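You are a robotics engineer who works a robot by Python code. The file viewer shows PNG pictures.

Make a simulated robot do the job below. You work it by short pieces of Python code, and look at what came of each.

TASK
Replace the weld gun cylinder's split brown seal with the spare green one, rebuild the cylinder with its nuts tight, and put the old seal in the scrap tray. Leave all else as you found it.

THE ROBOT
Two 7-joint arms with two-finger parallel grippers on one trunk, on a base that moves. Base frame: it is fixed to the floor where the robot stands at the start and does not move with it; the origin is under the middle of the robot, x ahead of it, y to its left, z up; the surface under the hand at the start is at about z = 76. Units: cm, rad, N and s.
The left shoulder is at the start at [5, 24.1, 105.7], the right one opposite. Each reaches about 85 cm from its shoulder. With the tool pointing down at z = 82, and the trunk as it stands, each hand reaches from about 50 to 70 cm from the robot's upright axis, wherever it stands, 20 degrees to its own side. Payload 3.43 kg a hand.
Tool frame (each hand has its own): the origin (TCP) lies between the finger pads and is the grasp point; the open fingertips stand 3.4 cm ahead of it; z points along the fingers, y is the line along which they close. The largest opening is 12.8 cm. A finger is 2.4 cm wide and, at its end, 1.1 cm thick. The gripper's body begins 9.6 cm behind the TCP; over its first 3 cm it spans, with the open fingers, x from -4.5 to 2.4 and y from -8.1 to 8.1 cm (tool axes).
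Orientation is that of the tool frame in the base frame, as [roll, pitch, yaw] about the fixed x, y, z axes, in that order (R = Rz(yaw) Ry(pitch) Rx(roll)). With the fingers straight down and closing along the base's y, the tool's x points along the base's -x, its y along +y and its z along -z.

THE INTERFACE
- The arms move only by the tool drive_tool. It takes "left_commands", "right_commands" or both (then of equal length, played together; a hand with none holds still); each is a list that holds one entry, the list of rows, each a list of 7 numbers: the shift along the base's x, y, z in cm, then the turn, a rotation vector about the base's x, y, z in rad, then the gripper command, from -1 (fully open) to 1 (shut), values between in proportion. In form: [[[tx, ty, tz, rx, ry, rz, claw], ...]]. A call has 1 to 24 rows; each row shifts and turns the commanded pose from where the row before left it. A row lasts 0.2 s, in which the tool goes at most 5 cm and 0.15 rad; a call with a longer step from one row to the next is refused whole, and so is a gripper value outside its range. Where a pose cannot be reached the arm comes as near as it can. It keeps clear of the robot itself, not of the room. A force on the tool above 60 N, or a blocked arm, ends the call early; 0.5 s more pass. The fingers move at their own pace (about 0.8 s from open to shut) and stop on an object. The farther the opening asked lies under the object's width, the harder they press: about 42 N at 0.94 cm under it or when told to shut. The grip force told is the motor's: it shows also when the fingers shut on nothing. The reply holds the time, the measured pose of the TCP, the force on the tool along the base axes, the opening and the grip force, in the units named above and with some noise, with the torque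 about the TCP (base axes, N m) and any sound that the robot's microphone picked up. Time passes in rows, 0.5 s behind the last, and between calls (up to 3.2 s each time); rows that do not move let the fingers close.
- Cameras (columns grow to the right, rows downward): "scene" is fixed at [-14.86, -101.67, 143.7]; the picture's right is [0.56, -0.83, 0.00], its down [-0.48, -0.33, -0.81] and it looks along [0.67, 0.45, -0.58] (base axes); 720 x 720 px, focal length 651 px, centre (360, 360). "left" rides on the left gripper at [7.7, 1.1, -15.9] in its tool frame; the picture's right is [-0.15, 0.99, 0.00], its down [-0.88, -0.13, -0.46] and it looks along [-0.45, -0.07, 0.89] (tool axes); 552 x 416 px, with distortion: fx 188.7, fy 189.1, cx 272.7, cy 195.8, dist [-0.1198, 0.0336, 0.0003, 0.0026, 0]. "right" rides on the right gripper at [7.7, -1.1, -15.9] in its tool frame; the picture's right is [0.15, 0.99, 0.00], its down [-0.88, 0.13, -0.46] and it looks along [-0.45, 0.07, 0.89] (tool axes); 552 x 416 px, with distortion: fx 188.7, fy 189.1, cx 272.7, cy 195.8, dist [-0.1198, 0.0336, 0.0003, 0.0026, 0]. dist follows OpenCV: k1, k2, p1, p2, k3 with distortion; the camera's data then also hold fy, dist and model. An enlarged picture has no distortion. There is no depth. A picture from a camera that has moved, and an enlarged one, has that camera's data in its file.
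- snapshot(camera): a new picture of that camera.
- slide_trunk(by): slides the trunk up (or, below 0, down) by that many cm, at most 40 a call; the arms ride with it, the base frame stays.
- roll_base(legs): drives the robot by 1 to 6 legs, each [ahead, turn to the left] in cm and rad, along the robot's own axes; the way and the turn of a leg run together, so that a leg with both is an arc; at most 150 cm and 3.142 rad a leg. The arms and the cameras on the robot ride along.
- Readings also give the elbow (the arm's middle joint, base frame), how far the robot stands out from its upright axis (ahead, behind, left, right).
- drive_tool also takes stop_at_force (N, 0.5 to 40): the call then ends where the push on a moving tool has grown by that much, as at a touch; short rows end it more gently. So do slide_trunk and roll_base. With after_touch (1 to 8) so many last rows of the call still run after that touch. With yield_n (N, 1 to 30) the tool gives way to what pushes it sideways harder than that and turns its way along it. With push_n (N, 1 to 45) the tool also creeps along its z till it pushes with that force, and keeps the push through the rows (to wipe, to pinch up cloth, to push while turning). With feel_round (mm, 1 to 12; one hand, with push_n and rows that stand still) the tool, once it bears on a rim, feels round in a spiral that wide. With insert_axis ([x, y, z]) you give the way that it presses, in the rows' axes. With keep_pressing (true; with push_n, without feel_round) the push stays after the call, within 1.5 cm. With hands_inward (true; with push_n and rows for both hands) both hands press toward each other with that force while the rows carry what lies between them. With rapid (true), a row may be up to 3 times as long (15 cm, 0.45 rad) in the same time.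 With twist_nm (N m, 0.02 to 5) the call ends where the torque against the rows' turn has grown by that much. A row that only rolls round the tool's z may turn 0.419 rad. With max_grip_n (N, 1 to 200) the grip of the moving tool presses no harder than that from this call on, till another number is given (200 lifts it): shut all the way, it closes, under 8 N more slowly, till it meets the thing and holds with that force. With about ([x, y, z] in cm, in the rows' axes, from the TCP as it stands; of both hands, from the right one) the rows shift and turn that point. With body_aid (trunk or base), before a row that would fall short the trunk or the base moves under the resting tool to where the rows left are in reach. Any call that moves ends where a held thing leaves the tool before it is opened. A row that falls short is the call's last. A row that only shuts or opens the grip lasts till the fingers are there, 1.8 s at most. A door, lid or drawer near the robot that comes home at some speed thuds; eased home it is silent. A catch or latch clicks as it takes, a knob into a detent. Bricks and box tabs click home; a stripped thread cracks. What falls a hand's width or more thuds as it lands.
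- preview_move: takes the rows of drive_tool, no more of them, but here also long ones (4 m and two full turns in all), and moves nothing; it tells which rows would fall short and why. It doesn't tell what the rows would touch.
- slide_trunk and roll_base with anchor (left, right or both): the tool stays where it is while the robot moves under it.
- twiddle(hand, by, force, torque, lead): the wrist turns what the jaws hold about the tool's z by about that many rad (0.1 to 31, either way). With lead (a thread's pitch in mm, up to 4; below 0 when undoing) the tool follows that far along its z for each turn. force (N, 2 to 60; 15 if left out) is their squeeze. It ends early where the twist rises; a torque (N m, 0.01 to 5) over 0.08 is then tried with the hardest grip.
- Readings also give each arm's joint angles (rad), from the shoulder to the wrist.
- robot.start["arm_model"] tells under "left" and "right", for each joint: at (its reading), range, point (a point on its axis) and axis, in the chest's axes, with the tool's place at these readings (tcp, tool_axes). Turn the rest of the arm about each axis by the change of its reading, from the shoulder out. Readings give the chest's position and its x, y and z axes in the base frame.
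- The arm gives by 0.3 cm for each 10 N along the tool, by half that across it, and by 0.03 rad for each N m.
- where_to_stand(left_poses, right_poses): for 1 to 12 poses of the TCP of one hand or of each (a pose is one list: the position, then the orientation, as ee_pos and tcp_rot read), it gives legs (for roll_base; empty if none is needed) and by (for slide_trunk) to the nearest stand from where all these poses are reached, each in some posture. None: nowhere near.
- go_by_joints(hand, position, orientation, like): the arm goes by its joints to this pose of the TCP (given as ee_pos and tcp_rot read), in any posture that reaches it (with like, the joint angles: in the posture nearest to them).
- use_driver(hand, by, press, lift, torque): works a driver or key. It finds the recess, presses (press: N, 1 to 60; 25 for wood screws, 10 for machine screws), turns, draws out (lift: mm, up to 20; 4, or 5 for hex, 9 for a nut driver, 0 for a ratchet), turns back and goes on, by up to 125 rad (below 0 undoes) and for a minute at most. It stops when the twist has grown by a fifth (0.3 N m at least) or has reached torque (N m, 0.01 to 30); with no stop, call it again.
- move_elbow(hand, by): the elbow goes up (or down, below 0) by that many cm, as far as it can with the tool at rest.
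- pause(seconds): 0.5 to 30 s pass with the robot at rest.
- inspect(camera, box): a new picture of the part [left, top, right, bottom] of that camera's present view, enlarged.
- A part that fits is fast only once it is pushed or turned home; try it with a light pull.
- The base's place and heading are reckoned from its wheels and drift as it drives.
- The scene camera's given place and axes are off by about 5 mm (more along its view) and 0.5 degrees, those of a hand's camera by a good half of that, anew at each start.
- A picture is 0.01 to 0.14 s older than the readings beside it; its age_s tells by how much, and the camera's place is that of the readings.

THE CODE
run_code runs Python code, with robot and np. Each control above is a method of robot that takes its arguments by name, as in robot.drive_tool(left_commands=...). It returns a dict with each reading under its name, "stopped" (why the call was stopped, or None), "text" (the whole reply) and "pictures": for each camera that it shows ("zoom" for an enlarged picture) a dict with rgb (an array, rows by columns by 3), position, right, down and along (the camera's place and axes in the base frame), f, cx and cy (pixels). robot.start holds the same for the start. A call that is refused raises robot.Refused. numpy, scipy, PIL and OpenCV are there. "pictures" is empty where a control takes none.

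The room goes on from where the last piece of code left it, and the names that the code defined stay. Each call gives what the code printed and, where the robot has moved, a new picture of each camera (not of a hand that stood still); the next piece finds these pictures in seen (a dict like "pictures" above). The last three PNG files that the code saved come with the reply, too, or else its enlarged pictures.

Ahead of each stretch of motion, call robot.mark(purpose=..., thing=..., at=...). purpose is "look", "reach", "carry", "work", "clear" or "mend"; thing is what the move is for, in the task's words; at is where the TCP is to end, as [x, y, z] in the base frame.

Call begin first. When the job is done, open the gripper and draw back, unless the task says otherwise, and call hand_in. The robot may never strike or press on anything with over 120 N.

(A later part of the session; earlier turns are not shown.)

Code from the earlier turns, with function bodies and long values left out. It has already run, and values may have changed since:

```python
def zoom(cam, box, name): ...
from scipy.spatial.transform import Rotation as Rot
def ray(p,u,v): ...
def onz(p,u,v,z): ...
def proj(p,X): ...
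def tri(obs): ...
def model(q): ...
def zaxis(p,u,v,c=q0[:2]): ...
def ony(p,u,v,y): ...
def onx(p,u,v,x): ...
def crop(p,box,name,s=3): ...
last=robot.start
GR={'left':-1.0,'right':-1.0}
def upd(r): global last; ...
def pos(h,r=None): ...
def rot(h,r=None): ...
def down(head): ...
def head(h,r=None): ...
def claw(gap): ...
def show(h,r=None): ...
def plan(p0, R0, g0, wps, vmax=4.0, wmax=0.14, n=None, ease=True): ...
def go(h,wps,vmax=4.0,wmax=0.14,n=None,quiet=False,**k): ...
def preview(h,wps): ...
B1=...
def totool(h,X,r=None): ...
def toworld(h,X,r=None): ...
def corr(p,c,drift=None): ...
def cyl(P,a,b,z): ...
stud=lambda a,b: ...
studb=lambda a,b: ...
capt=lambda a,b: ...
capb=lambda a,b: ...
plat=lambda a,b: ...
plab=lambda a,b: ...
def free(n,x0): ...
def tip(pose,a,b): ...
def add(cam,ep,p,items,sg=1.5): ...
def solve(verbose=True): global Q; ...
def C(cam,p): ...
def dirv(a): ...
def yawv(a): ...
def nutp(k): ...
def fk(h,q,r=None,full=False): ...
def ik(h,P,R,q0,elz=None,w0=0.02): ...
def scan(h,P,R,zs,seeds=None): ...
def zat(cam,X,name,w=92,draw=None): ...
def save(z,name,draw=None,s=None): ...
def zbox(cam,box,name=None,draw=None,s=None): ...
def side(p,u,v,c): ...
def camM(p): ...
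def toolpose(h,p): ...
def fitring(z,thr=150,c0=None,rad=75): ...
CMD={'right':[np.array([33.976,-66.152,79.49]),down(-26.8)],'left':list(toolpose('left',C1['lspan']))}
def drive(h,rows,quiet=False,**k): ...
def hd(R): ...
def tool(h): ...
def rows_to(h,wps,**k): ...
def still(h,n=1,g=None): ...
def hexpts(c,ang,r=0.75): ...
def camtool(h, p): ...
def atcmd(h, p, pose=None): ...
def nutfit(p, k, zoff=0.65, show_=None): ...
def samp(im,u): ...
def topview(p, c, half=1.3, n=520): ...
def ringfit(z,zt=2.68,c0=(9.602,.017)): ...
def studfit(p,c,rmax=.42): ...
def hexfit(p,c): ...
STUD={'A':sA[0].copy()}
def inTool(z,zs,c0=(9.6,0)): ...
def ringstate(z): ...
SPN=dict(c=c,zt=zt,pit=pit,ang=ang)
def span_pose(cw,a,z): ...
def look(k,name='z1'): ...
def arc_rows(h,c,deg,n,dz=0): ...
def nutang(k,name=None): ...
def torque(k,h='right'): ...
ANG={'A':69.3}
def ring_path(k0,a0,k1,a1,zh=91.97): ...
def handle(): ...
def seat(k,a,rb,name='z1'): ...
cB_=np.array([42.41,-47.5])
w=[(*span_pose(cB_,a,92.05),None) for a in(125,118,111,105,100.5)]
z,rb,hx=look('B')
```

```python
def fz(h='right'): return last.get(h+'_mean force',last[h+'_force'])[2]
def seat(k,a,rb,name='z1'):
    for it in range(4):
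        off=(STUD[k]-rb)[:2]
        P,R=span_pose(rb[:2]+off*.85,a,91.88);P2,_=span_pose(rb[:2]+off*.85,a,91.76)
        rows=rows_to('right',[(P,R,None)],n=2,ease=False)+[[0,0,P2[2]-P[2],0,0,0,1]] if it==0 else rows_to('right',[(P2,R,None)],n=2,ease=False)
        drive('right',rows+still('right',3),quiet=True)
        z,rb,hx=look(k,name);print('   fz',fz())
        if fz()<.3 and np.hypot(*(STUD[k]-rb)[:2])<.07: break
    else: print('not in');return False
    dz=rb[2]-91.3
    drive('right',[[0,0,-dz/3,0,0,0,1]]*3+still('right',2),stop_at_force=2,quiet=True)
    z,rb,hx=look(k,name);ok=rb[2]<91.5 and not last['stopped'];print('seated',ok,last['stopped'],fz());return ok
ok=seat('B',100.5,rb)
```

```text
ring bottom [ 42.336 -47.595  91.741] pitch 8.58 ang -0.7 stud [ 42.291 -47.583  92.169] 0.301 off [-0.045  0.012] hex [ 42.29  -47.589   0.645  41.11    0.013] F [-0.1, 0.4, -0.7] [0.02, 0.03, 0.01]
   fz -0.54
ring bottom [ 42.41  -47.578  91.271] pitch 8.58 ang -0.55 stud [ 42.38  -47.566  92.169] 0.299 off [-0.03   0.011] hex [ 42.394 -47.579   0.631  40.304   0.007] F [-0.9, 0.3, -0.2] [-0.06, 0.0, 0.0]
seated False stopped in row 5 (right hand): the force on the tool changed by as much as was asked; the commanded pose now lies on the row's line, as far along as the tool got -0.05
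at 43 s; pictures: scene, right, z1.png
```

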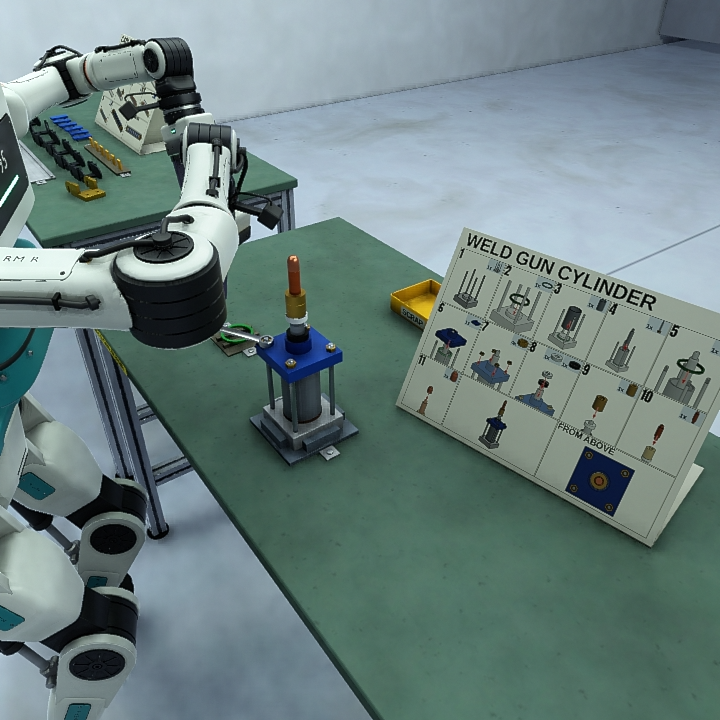

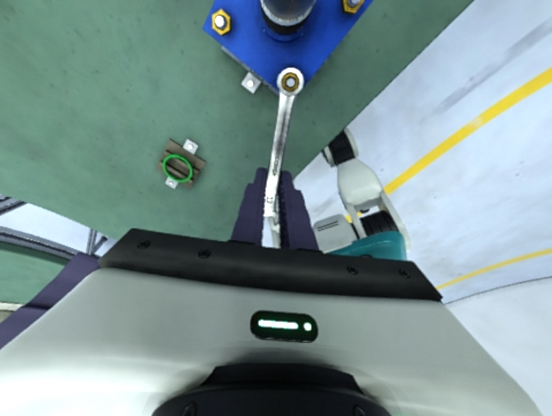

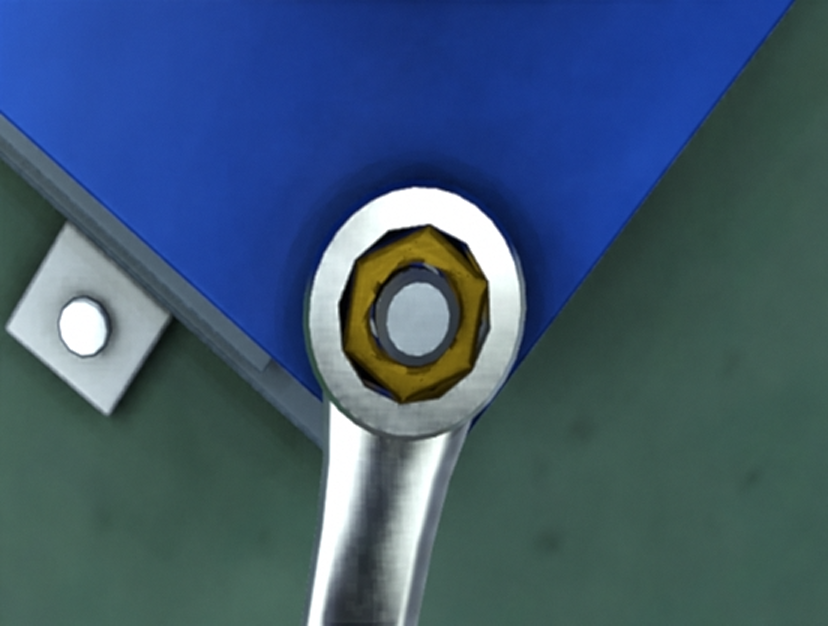

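```python
def drive(h,rows,quiet=False,**k):
    for i in range(0,len(rows),24):
        part=[[float(x) for x in row] for row in rows[i:i+24]]
        r=upd(robot.drive_tool(**{h+'_commands':[part]},**k));GR[h]=part[-1][6]
        path=[list(CMD[h])]
        for row in part: path.append([path[-1][0]+row[:3],Rot.from_rotvec(row[3:6])*path[-1][1]])
        if any(x in k for x in('push_n','yield_n')):
            t=tool(h);CMD[h]=[(t[0]+pos(h))/2,t[1]]
        elif r['stopped']:
            t=tool(h);pm=(t[0]+pos(h))/2;best=None
            for a,row in zip(path,part):
                for f in np.linspace(0,1,41):
                    P=a[0]+f*np.array(row[:3]);R=Rot.from_rotvec(f*np.array(row[3:6]))*a[1];e=np.linalg.norm(P-pm)**2+(10*(R*t[1].inv()).magnitude())**2
                    if best is None or e<best[0]: best=(e,P,R)
            CMD[h]=[best[1],best[2]] if best[0]<.5**2 else [pm,t[1]]
        else: CMD[h]=path[-1]
        for l in r['text'].split('\n'):
            if quiet and any(w in l.lower() for w in('sound','heard','short','click','thud','crack','slip','left the')): print('   >>',l)
        if r['stopped']: break
    if not quiet: show(h);print('   cmd',CMD[h][0],round(hd(CMD[h][1]),2),'cam',tool(h)[0],round(hd(tool(h)[1]),2),'meanF',r.get(h+'_mean force'))
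    return r
robot.mark(purpose='work',thing='loosen the second nut',at=list(span_pose(STUD['B'],135.5,91.3)[0]))
drive('right',arc_rows('right',STUD['B'],35,12,dz=.04)+still('right',2));print('T',torque('B'))
z,rb,hx=look('B',None);ANG['B']=hx[3]
if abs(torque('B'))<.3 and not last['stopped']:
    robot.mark(purpose='carry',thing='spanner to the third nut',at=list(span_pose(nutp('C'),100,92)[0]))
    STUD['C']=nutp('C')+[-.02,-.1,0]
    drive('right',ring_path('B',handle(),'C',100,zh=92.05));z,rb,hx=look('C')
```

```text
t=46.8 right p=[ 35.92 -41.06  94.72] head=-44.9 z=[-0.111  0.102 -0.989] F=[-0.7, 2.2, 0.2] M=[-0.02, -0.02, -0.03] gap=1.33 g=42.3 j=[ 1.53  0.4  -1.46  1.91  1.72 -1.69 -1.6 ] el=[15.01, -61.94, 115.17] stop=None
   cmd [ 35.934 -41.11   94.762] -44.9 cam [ 36.017 -41.178  94.647] -44.87 meanF [0.27, 0.24, -0.44]
T -0.06
ring bottom [ 42.383 -47.574  91.399] pitch 9.09 ang -0.22 stud [ 42.36  -47.565  92.169] 0.302 off [-0.022  0.009] hex [ 42.369 -47.578   0.635  12.695   0.006] F [-0.7, 2.2, 0.2] [-0.02, -0.02, -0.03]
t=49.5 right p=[ 47.23 -40.87  95.62] head=-80.4 z=[-0.026  0.158 -0.987] F=[0.7, 0.3, -0.6] M=[0.01, 0.01, -0.01] gap=1.33 g=42.1 j=[ 1.56  0.17 -1.48  1.47  1.7  -1.6  -1.19] el=[21.01, -58.15, 116.42] stop=None
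   cmd [ 47.051 -40.813  95.485] -80.22 cam [ 47.307 -40.791  95.523] -80.24 meanF [-0.12, 0.24, -0.63]
ring bottom [ 48.599 -49.785  92.044] pitch 9.06 ang -0.46 stud [ 48.474 -49.649  92.169] 0.299 off [-0.125  0.136] hex [ 48.462 -49.648   0.653  40.762   0.011] F [0.7, 0.3, -0.6] [0.01, 0.01, -0.01]
at 50 s; pictures: scene, right, z1.png
```

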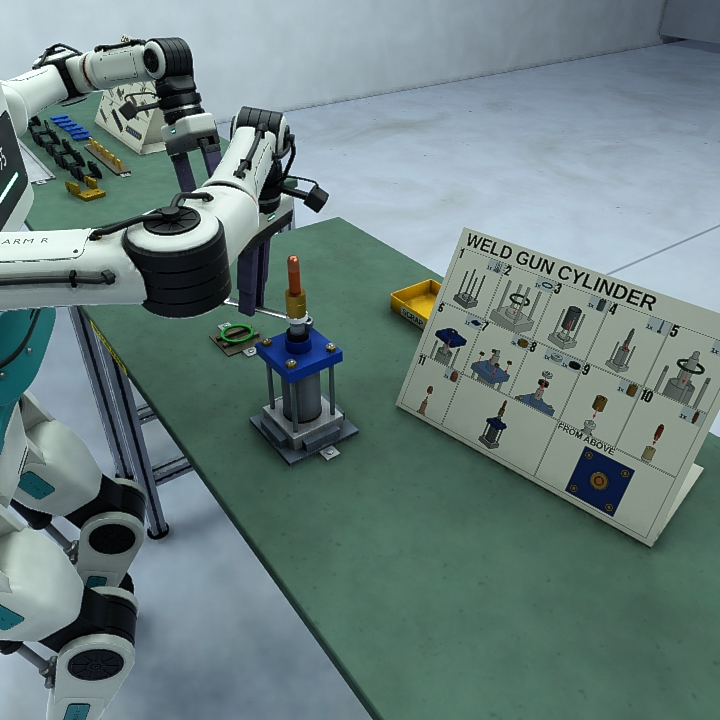

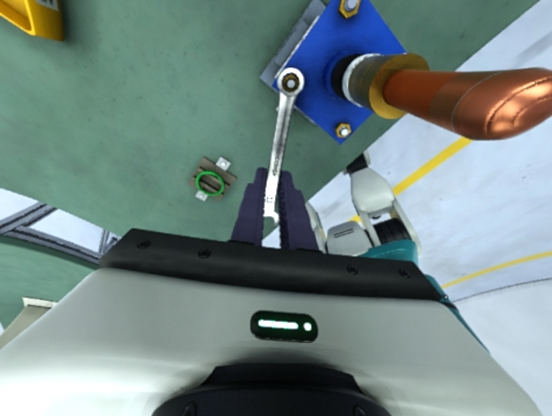

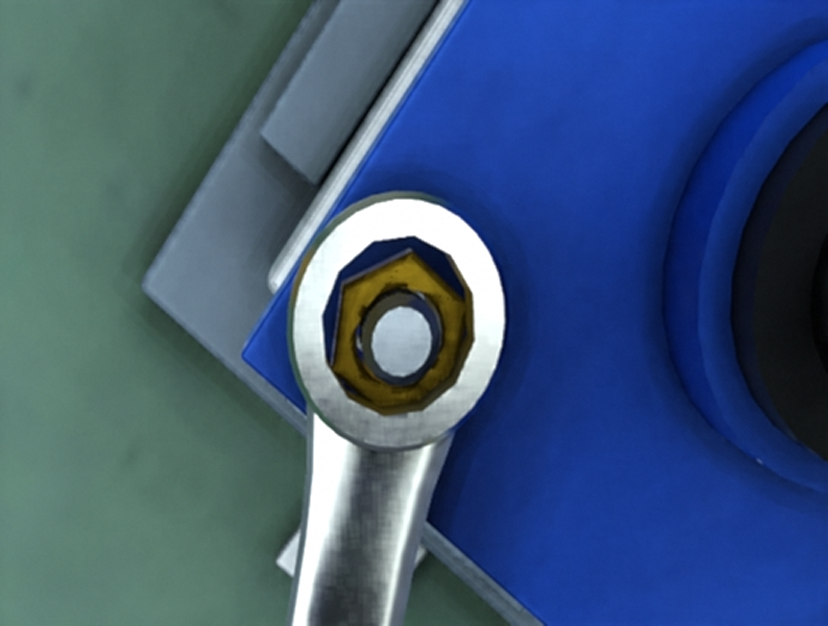

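```python
def seat(k,a,rb,name='z1'):
    for it in range(4):
        off=(STUD[k]-rb)[:2]
        P,R=span_pose(rb[:2]+off*.9,a,91.9);P2,_=span_pose(rb[:2]+off*.9,a,91.76)
        rows=rows_to('right',[(P,R,None)],n=2,ease=False)+[[0,0,P2[2]-P[2],0,0,0,1]] if it==0 else rows_to('right',[(P2,R,None)],n=2,ease=False)
        drive('right',rows+still('right',3),quiet=True)
        z,rb,hx=look(k,name);print('   fz',fz())
        if fz()<.3 and np.hypot(*(STUD[k]-rb)[:2])<.07: break
    else: print('not in');return False
    dz=rb[2]-91.38
    drive('right',[[0,0,-dz/2,0,0,0,1]]*2+still('right',2),quiet=True)
    z,rb,hx=look(k,name);ok=rb[2]<91.52 and not last['stopped'];print('seated',ok,last['stopped'],fz());return ok
robot.mark(purpose='work',thing='loosen the third nut',at=list(span_pose(STUD['C'],135,91.3)[0]))
if seat('C',100.3,rb):
    drive('right',arc_rows('right',STUD['C'],35,12,dz=.0)+still('right',2));print('T',torque('C'))
    z,rb,hx=look('C');ANG['C']=hx[3]
cs=C('scene',robot.snapshot(camera='scene')['pictures']['scene']);cl=C('left',B1['l'])
pl=C('left',robot.snapshot(camera='left')['pictures']['left'])
print('card corners',onz(cs,397,405,76),onz(cs,652,547,76),tri([(cs,464,227),(pl,84,277)]))
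```

```text
ring bottom [ 48.486 -49.665  91.771] pitch 9.13 ang -0.55 stud [ 48.498 -49.642  92.169] 0.301 off [0.012 0.023] hex [ 48.493 -49.652   0.638  41.265   0.008] F [0.4, -0.2, 0.3] [0.01, -0.02, 0.02]
   fz -0.3
ring bottom [ 48.496 -49.659  91.378] pitch 9.11 ang -0.23 stud [ 48.507 -49.632  92.169] 0.301 off [0.012 0.027] hex [ 48.511 -49.642   0.641  41.675   0.013] F [0.5, 1.1, -0.2] [0.01, -0.03, 0.08]
seated True None -0.17
t=54.6 right p=[ 42.12 -43.2   94.89] head=-45.3 z=[-0.107  0.116 -0.988] F=[1.6, 0.5, -0.9] M=[0.0, -0.03, 0.04] gap=1.33 g=41.7 j=[ 1.56  0.28 -1.49  1.61  1.72 -1.68 -1.77] el=[18.39, -60.2, 115.84] stop=None
   cmd [ 42.086 -43.212  94.804] -45.16 cam [ 42.191 -43.157  94.956] -45.21 meanF [2.15, -0.81, -1.2]
T -0.05
ring bottom [ 48.508 -49.667  91.361] pitch 9.01 ang -0.49 stud [ 48.502 -49.661  92.169] 0.299 off [-0.006  0.006] hex [ 48.506 -49.672   0.63   13.285   0.01 ] F [1.6, 0.5, -0.9] [0.0, -0.03, 0.04]
card corners [ 57.274 -60.804  76.   ] [  51.478 -102.609   76.   ] (array([ 61.268, -67.526, 107.092]), [np.float64(0.2604201541704168), np.float64(0.26042015417040293)])
at 55 s; pictures: scene, right, z1.png
```

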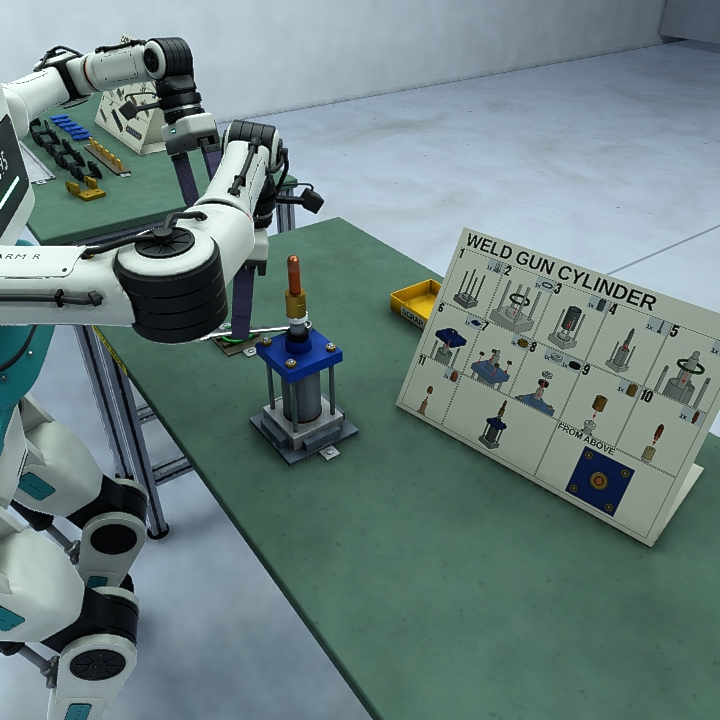

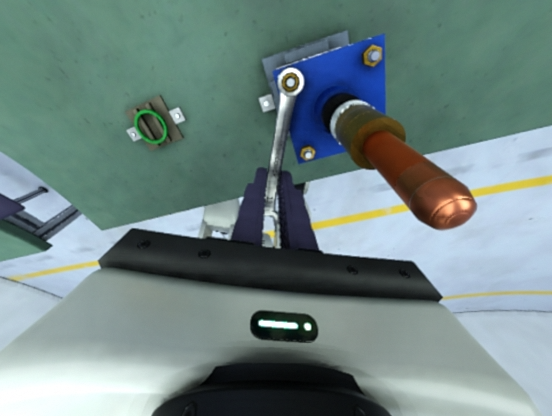

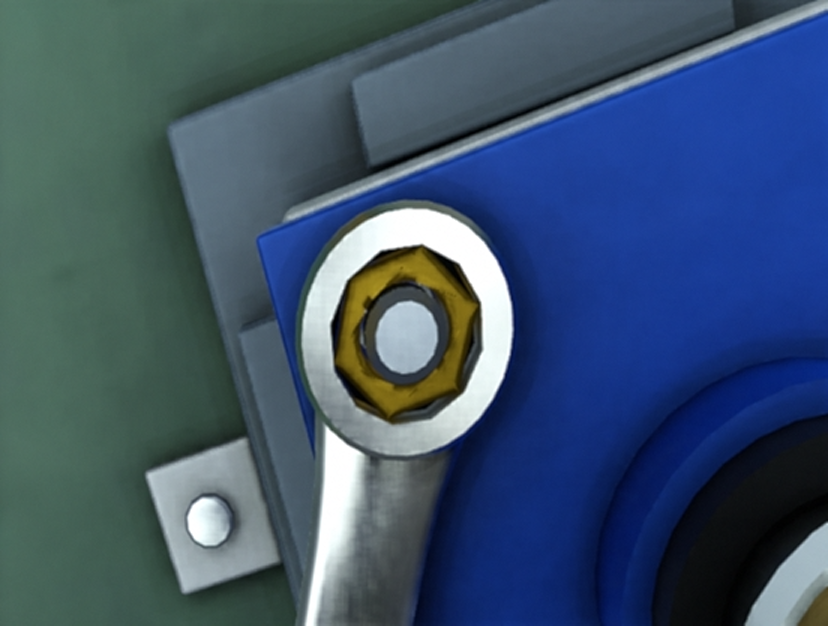

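```python
def Rsp(a): return down(a+180+SPN['ang'])*Rot.from_euler('y',-SPN['pit'])
STUD['D']=nutp('D')+[-.05,-.02,0]
w1=[(*span_pose(STUD['C'],handle(),93.0),None)]
w2=[([38,-38.3,97],Rsp(130),None),([31.5,-41,97],Rsp(70),None),([28,-48,97],Rsp(0),None),([27.5,-56,97],Rsp(-70),None),([31,-63,97],Rsp(-122),None),(*span_pose(STUD['D'],220.3,93.1),None)]
w3=[(*span_pose(STUD['D'],220.3,92.08),None)]
rows=plan(*CMD['right'],1,w1,vmax=.9,ease=False)+plan(w1[0][0],w1[0][1],1,w2,vmax=3,wmax=.145)+plan(w2[-1][0],w2[-1][1],1,w3,vmax=.55,ease=False)+still('right',3)
print(len(rows))
def merged(rows,m):
    out=[]
    for i in range(0,len(rows),m):
        R=Rot.identity()
        for r in rows[i:i+m]: R=Rot.from_rotvec(r[3:6])*R
        out.append([*map(float,np.sum([r[:3] for r in rows[i:i+m]],0)),*map(float,R.as_rotvec()),float(rows[i][6])])
    return out
def pv(h,rows):
    t=robot.preview_move(**{h+'_commands':[merged(rows,int(np.ceil(len(rows)/24)))]})['text'];print(t);return t.startswith('every')
if pv('right',rows):
    robot.mark(purpose='carry',thing='spanner to the fourth nut',at=list(w3[0][0]))
    drive('right',rows);z,rb,hx=look('D')
```

```text
44
every row is in reach
t=64.0 right p=[ 39.31 -61.7   95.52] head=39.9 z=[-0.122 -0.103 -0.987] F=[0.3, -0.6, -0.5] M=[0.02, 0.02, -0.02] gap=1.33 g=42.1 j=[ 1.66  0.49 -1.61  1.45  1.57 -1.72  2.64] el=[12.46, -63.39, 118.41] stop=None
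   cmd [ 39.3   -61.757  95.515] 39.81 cam [ 39.511 -61.79   95.467] 39.94 meanF [0.04, 0.2, -0.98]
ring bottom [ 46.287 -55.913  92.081] pitch 9.02 ang -0.4 stud [ 46.379 -55.858  92.169] 0.301 off [0.092 0.055] hex [ 46.364 -55.876   0.627  41.214   0.01 ] F [0.3, -0.6, -0.5] [0.02, 0.02, -0.02]
at 64 s; pictures: scene, right, z1.png
```

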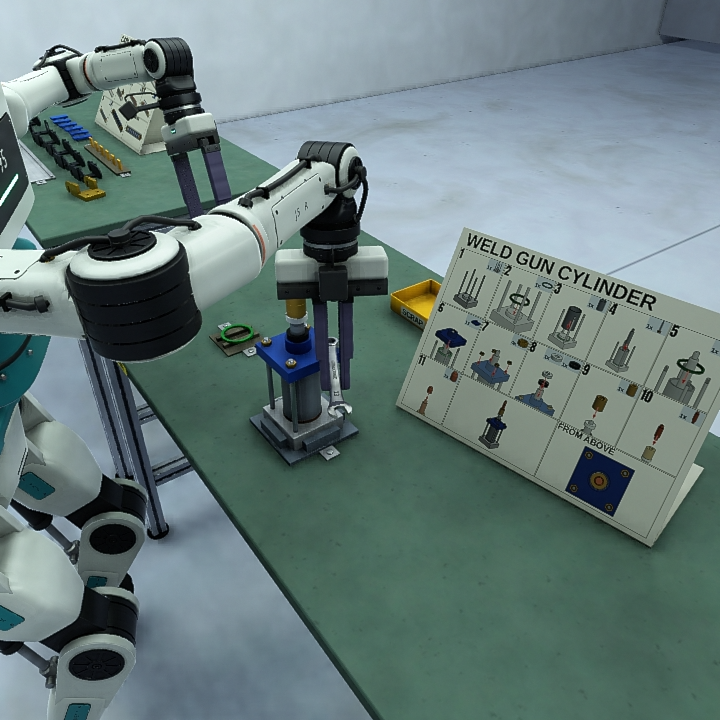

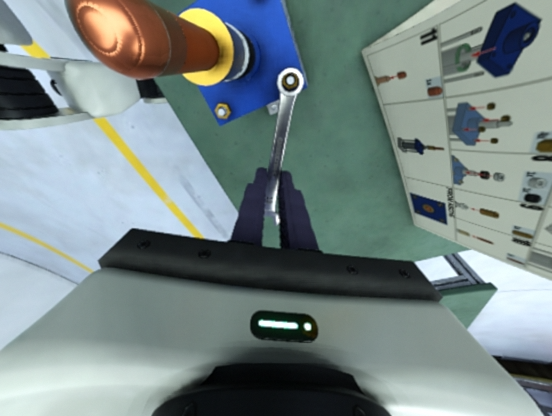

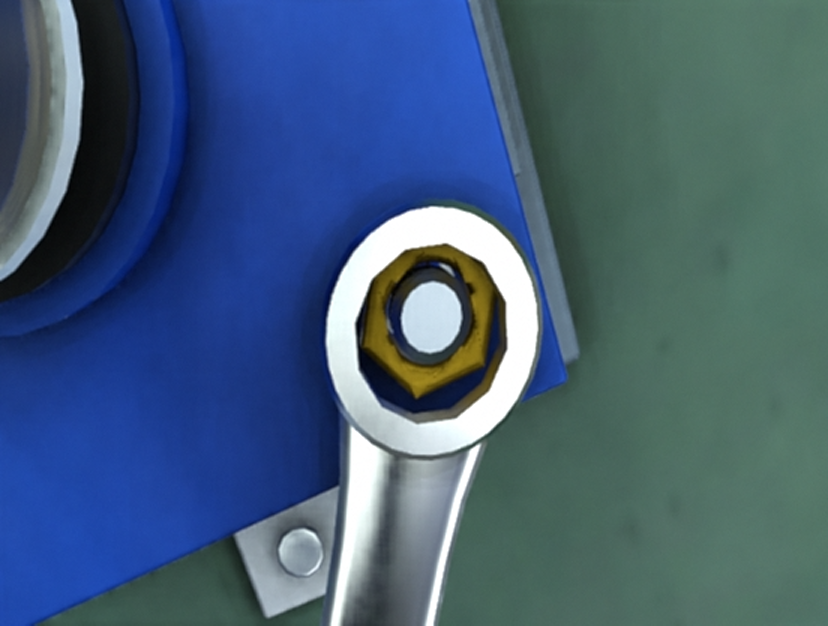

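```python
zb_=zbox('scene',[270,220,400,350],'z2')
Pt,Rt=CMD['right'];cz=C('scene',zb_)
save(zb_,'z2',[Pt+Rt.apply([x,y,zz]) for x,y,zz in[(-4.5,y,zz) for y in(-1.8,0,1.8) for zz in(-9.6,-10.6,-11.6)]+[(-2.4,6.5,-9.6),(-2.4,-6.5,-9.6)]])
robot.mark(purpose='work',thing='loosen the fourth nut',at=list(span_pose(STUD['D'],268,91.3)[0]))
if seat('D',220.5,rb):
    drive('right',arc_rows('right',STUD['D'],47,14,dz=.0)+still('right',2));print('T',torque('D'))
    z,rb,hx=look('D');ANG['D']=hx[3]
print(STUD,ANG)
```

```text
ring bottom [ 46.374 -55.865  91.777] pitch 9.13 ang -0.47 stud [ 46.364 -55.861  92.169] 0.302 off [-0.01   0.004] hex [ 46.374 -55.869   0.635  40.874   0.007] F [0.3, 1.2, -1.1] [-0.04, -0.01, -0.01]
   fz -1.07
ring bottom [ 46.373 -55.866  91.36 ] pitch 9.01 ang -0.32 stud [ 46.354 -55.869  92.169] 0.301 off [-0.02  -0.003] hex [ 46.364 -55.87    0.64   41.416   0.009] F [0.2, 0.3, -0.5] [0.01, 0.03, -0.01]
seated True None -0.47
t=69.5 right p=[ 45.91 -65.    94.95] head=87.0 z=[-0.007 -0.155 -0.988] F=[-1.2, -0.4, -0.5] M=[-0.03, 0.02, 0.04] gap=1.33 g=42.3 j=[ 1.64  0.36 -1.62  1.21  1.48 -1.59  1.7 ] el=[16.06, -61.53, 117.99] stop=None
   cmd [ 45.916 -64.951  94.798] 87.1 cam [ 45.985 -64.891  94.852] 87.14 meanF [-1.19, 0.12, -1.47]
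T -0.07
ring bottom [ 46.367 -55.853  91.387] pitch 9.16 ang -0.36 stud [ 46.374 -55.87   92.169] 0.3 off [ 0.006 -0.017] hex [ 46.37  -55.88    0.63   24.294   0.006] F [-1.2, -0.4, -0.5] [-0.03, 0.02, 0.04]
{'A': array([ 40.164, -53.694,  92.169]), 'B': array([ 42.36 , -47.565,  92.169]), 'C': array([ 48.502, -49.661,  92.169]), 'D': array([ 46.374, -55.87 ,  92.169])} {'A': 69.3, 'B': np.float64(12.695498603093776), 'C': np.float64(13.285357663227813), 'D': np.float64(24.293838834068612)}
at 70 s; pictures: scene, right, z2.png, z1.png
```

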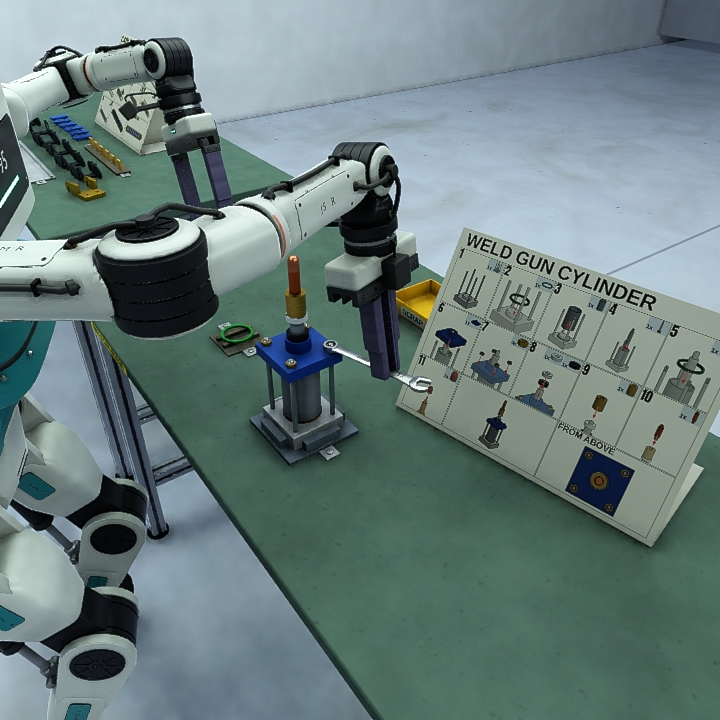

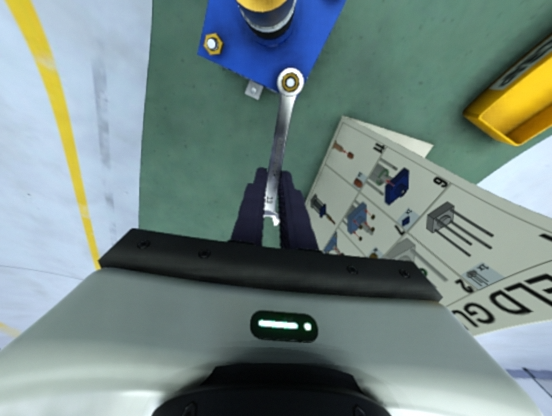

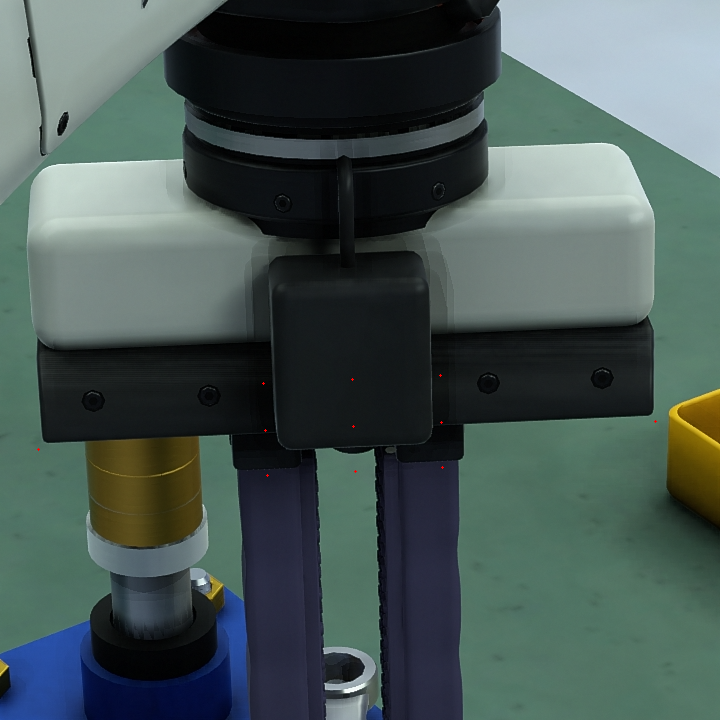

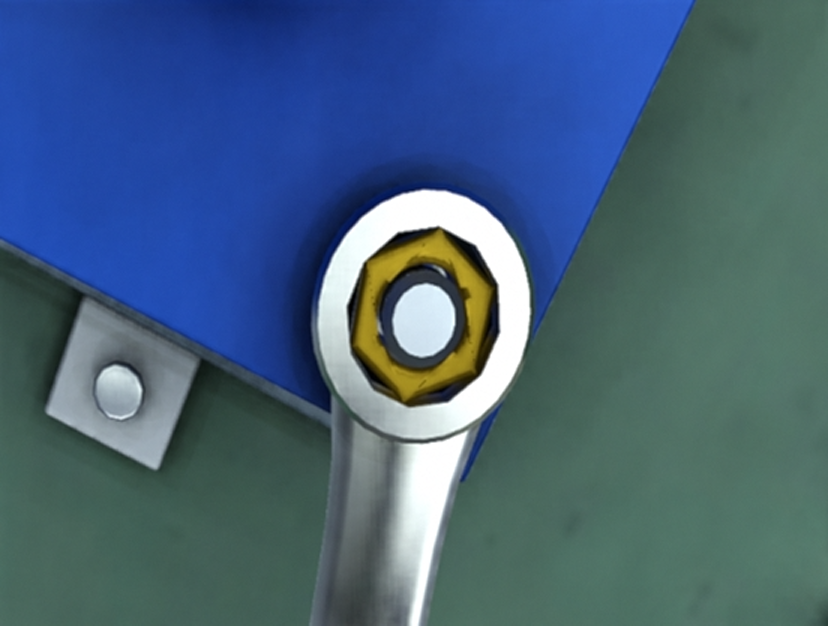

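```python
STUD0={k:v.copy() for k,v in STUD.items()}
SP2=np.array([30,-76,79.5])
robot.mark(purpose='carry',thing='spanner to the bench',at=list(SP2))
w1=[(*span_pose(STUD['D'],handle(),93.0),None)]
w2=[([43,-69.5,96],Rsp(255),None),([35,-74.5,90],down(45),None),([30,-76,82],down(20),None)]
rows=plan(*CMD['right'],1,w1,vmax=.9,ease=False)+plan(w1[0][0],w1[0][1],1,w2,vmax=3.5)
if pv('right',rows+[[0,0,-2.6,0,0,0,1]]):
    drive('right',rows)
    drive('right',[[0,0,-.5,0,0,0,1]]*4+[[0,0,-.2,0,0,0,1]]*4,stop_at_force=9)
    z=zat('right',CMD['right'][0]+CMD['right'][1].apply([9.6,0,2.7]),'z1');print(ringstate(z))
```

```text
every row is in reach
t=72.3 right p=[ 30.01 -76.23  82.19] head=19.8 z=[-0.004  0.005 -1.   ] F=[-0.6, 0.2, -2.3] M=[-0.02, 0.01, -0.03] gap=1.33 g=42.2 j=[ 1.39  0.8  -1.61  1.24  1.5  -1.37  2.48] el=[3.21, -65.11, 112.1] stop=None
   cmd [ 30. -76.  82.] 20.0 cam [ 30.094 -76.082  82.114] 19.85 meanF None
t=74.4 right p=[ 30.23 -75.83  79.46] head=19.8 z=[-0.011 -0.003 -1.   ] F=[0.5, 0.2, 4.3] M=[-0.08, 0.21, -0.02] gap=1.33 g=42.3 j=[ 1.34  0.77 -1.61  1.21  1.48 -1.33  2.47] el=[3.37, -65.0, 110.75] stop=None
   cmd [ 30.  -76.   79.2] 20.0 cam [ 30.137 -75.898  79.377] 19.99 meanF None
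(array([ 9.558, -0.015]), np.float64(2.4466254177743956), np.float64(0.02431224734667329), np.float64(-0.8742275355103143))
at 74 s; pictures: scene, right, z1.png
```

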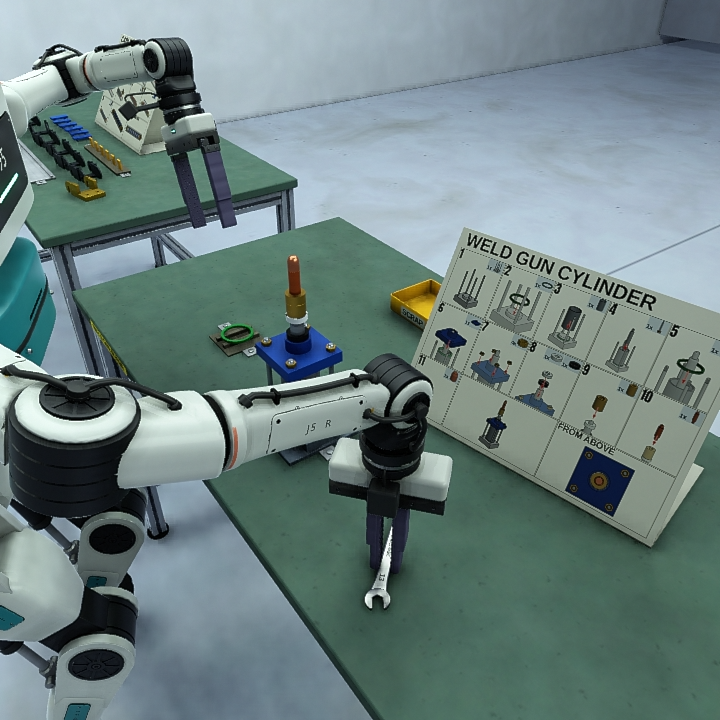

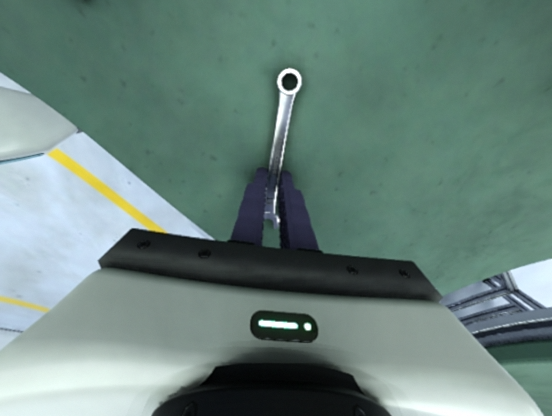

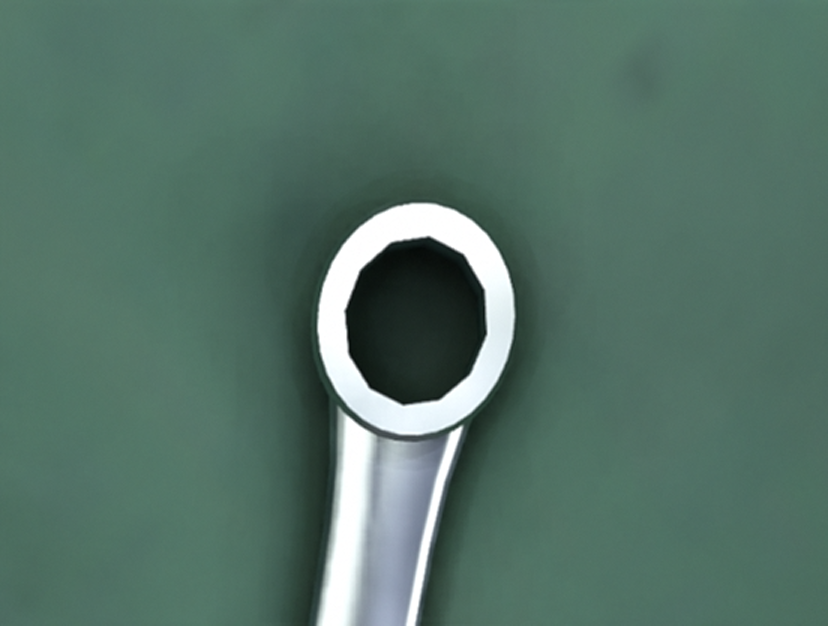

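```python
robot.mark(purpose='clear',thing='spanner',at=[30,-76,83])
drive('right',[[0,0,.2,0,0,0,claw(2.6)],[0,0,0,0,0,0,claw(2.6)]],quiet=True)
SP2R=CMD['right'][1]
cD=STUD['D']
robot.mark(purpose='reach',thing='fourth nut',at=[cD[0],cD[1],94.8])
rows=rows_to('right',[([30.5,-75.5,84],None,None),([39,-68,95],down(55),None),([45.5,-60,97.5],down(78),claw(2.3)),([cD[0],cD[1],97.2],down(84.3),None),([cD[0],cD[1],96.0],None,None)],vmax=3.5)+still('right',2,claw(2.3))
if pv('right',rows):
    drive('right',rows)
    z=zat('right',cD,'z1');zl_=zat('left',cD,'z2')
    pc=C('right',atcmd('right',z));s=studfit(pc,cD);print(s,hexfit(pc,np.r_[s[0][:2],Q['zc']+.65]))
```

```text
every row is in reach
t=78.4 right p=[ 46.53 -55.81  96.15] head=84.1 z=[ 0.001 -0.001 -1.   ] F=[0.0, -0.4, 0.3] M=[0.03, 0.01, 0.02] gap=2.32 g=0.0 j=[ 1.64  0.33 -1.55  1.34  1.62 -1.62  1.92] el=[17.0, -61.06, 117.92] stop=None
   cmd [ 46.374 -55.87   96.   ] 84.3 cam [ 46.37  -55.727  96.023] 84.29 meanF [0.41, 0.26, -0.14]
(array([ 46.261, -55.894,  92.169]), np.float64(0.29527780411781546), np.float64(0.0034604287526326105)) [ 46.263 -55.885   0.649  24.896   0.003]
at 78 s; pictures: scene, right, z1.png, z2.png
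```

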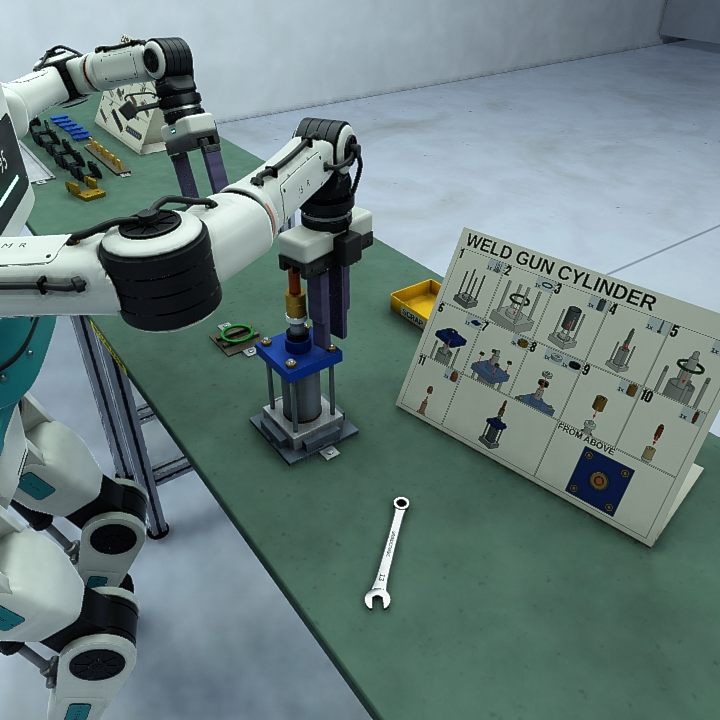

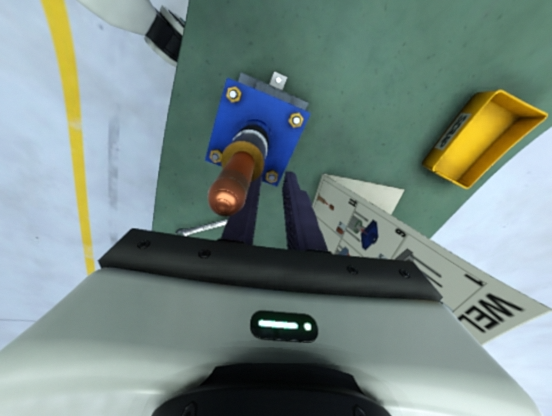

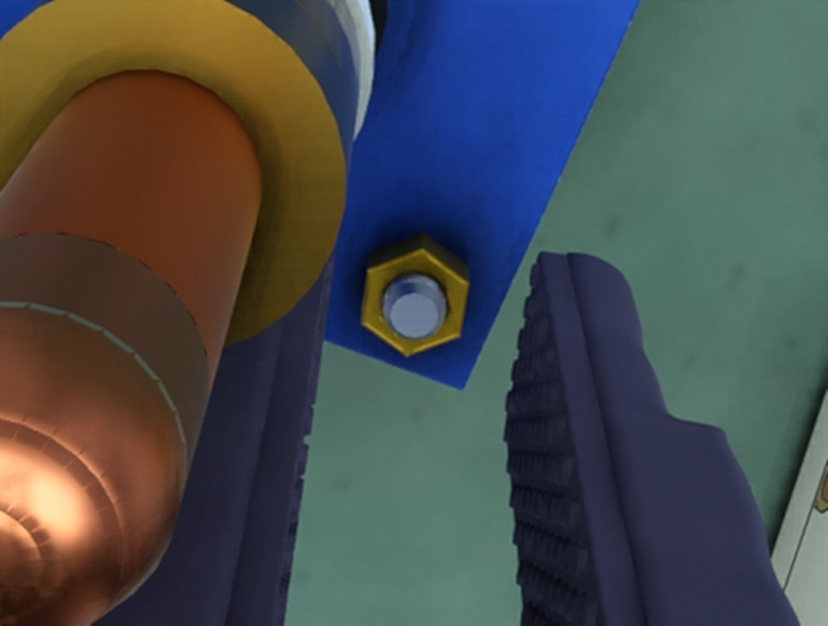

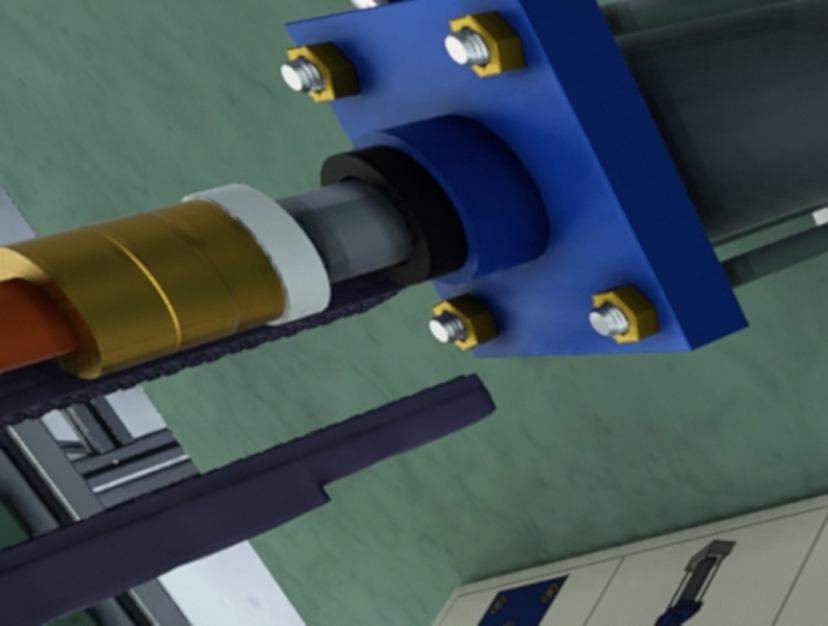

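```python
g=claw(2.3);d=s[0]-CMD['right'][0]
drive('right',[[d[0]*.9,d[1]*.9,-.6,0,0,np.radians(.5),g],[0,0,-.45,0,0,0,g]]+[[0,0,-.1,0,0,0,g]]*6,stop_at_force=3)
z=zat('right',cD,'z1');zs_=zat('scene',cD,'z2')
pc=C('right',atcmd('right',z));s=studfit(pc,cD);print(s,hexfit(pc,np.r_[s[0][:2],Q['zc']+.65]))
```

```text
t=80.8 right p=[ 46.44 -55.9   94.56] head=84.6 z=[ 0.001 -0.001 -1.   ] F=[0.3, -0.3, 0.1] M=[-0.02, 0.01, 0.02] gap=2.32 g=0.3 j=[ 1.61  0.34 -1.56  1.35  1.6  -1.6   1.91] el=[16.76, -61.21, 117.08] stop=stopped in row 8 (right hand): the force on the tool changed by as much as was asked; the commanded pose now lies on the row's line, as far along as the tool got
   cmd [ 46.272 -55.892  94.553] 84.8 cam [ 46.342 -55.722  94.547] 84.67 meanF None
(array([ 46.314, -55.859,  92.169]), np.float64(0.2981793675564282), np.float64(0.002049090707135409)) [ 46.314 -55.853   0.65   24.787   0.003]
at 81 s; pictures: scene, right, z1.png, z2.png
```

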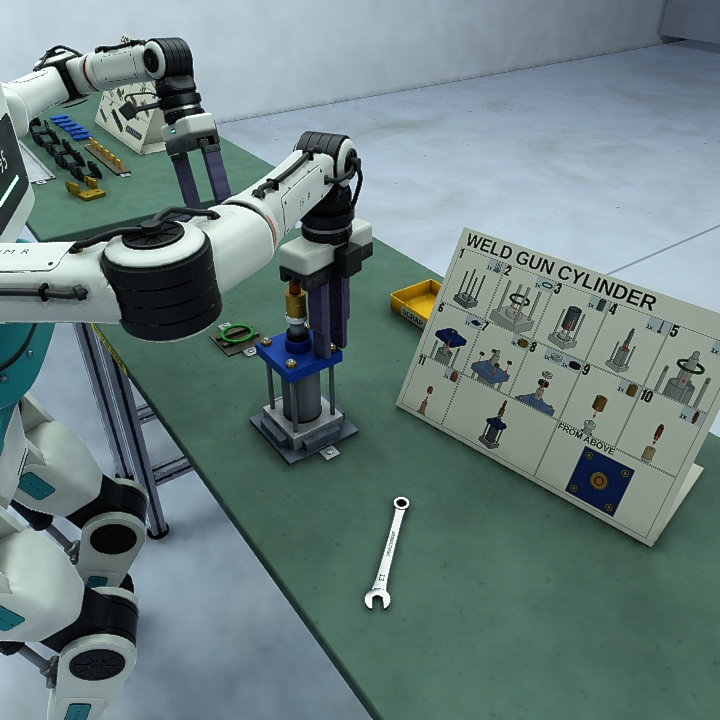

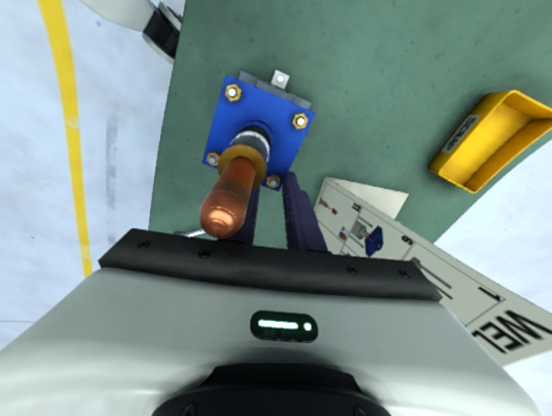

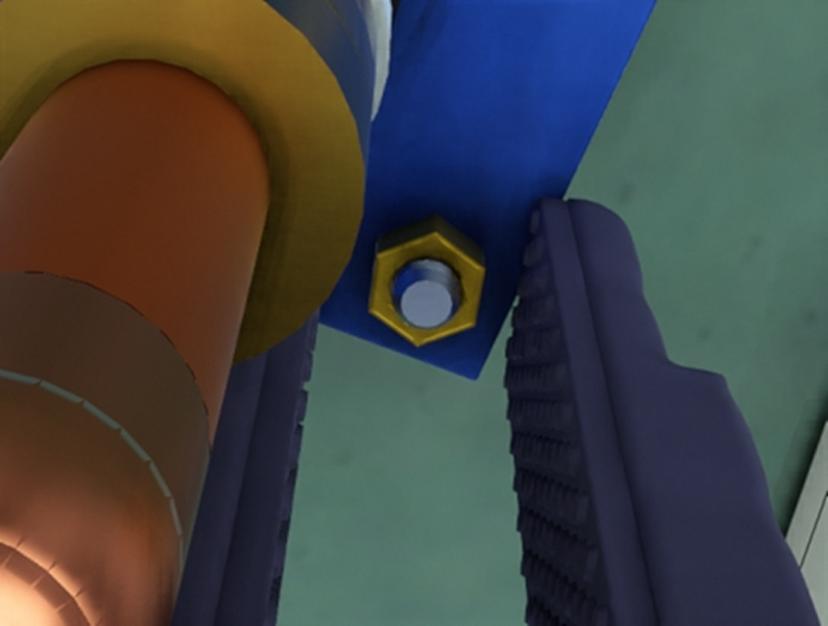

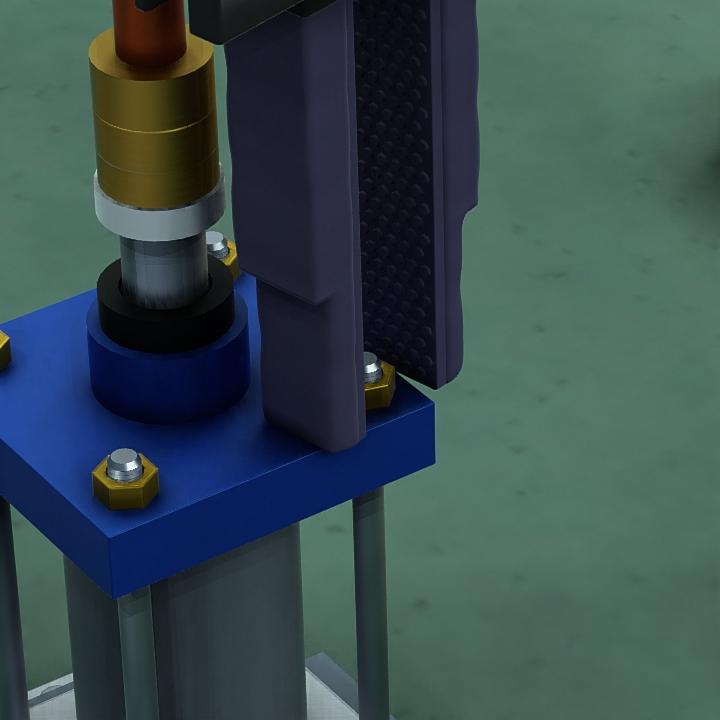

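```python
GO,GC=claw(2.1),claw(0.85);r20=np.radians(20)
robot.mark(purpose='work',thing='unscrew the fourth nut',at=[46.31,-55.86,95.5])
d=s[0]-CMD['right'][0]
drive('right',[[d[0],d[1],.1,0,0,0,claw(1.9)],[0,0,0,0,0,0,GC]]+[[0,0,0,0,0,r20,GC]]*3)
z=zat('right',cD,'z1');zs_=zat('scene',CMD['right'][0]+[0,0,6],'z2',w=150)
drive('right',[[0,0,0,0,0,0,GO]]+[[0,0,0,0,0,-r20,GO]]*3)
z=zat('right',cD,'z3')
pc=C('right',atcmd('right',z));s=studfit(pc,cD);print(s,hexfit(pc,np.r_[s[0][:2],Q['zc']+.65]))
```

```text
t=82.6 right p=[ 46.44 -55.81  94.68] head=145.0 z=[ 0.001 -0.    -1.   ] F=[0.1, -0.9, 0.1] M=[-0.03, 0.04, -0.03] gap=1.25 g=16.0 j=[ 1.61  0.34 -1.55  1.35  1.6  -1.61  0.86] el=[17.0, -61.34, 116.99] stop=None
   cmd [ 46.314 -55.859  94.653] 144.8 cam [ 46.335 -55.839  94.742] 145.03 meanF None
t=84.3 right p=[ 46.42 -55.78  94.66] head=84.7 z=[-0.001 -0.004 -1.   ] F=[-0.2, -0.2, 0.0] M=[-0.02, 0.0, -0.03] gap=2.19 g=0.0 j=[ 1.6   0.33 -1.55  1.35  1.59 -1.61  1.91] el=[16.86, -61.19, 117.16] stop=None
   cmd [ 46.314 -55.859  94.653] 84.8 cam [ 46.431 -55.598  94.714] 84.76 meanF None
(array([ 46.262, -55.926,  92.169]), np.float64(0.2980226926580336), np.float64(0.002497131163792632)) [ 46.262 -55.928   0.649  24.995   0.003]
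at 84 s; pictures: scene, z1.png, z2.png, z3.png
```

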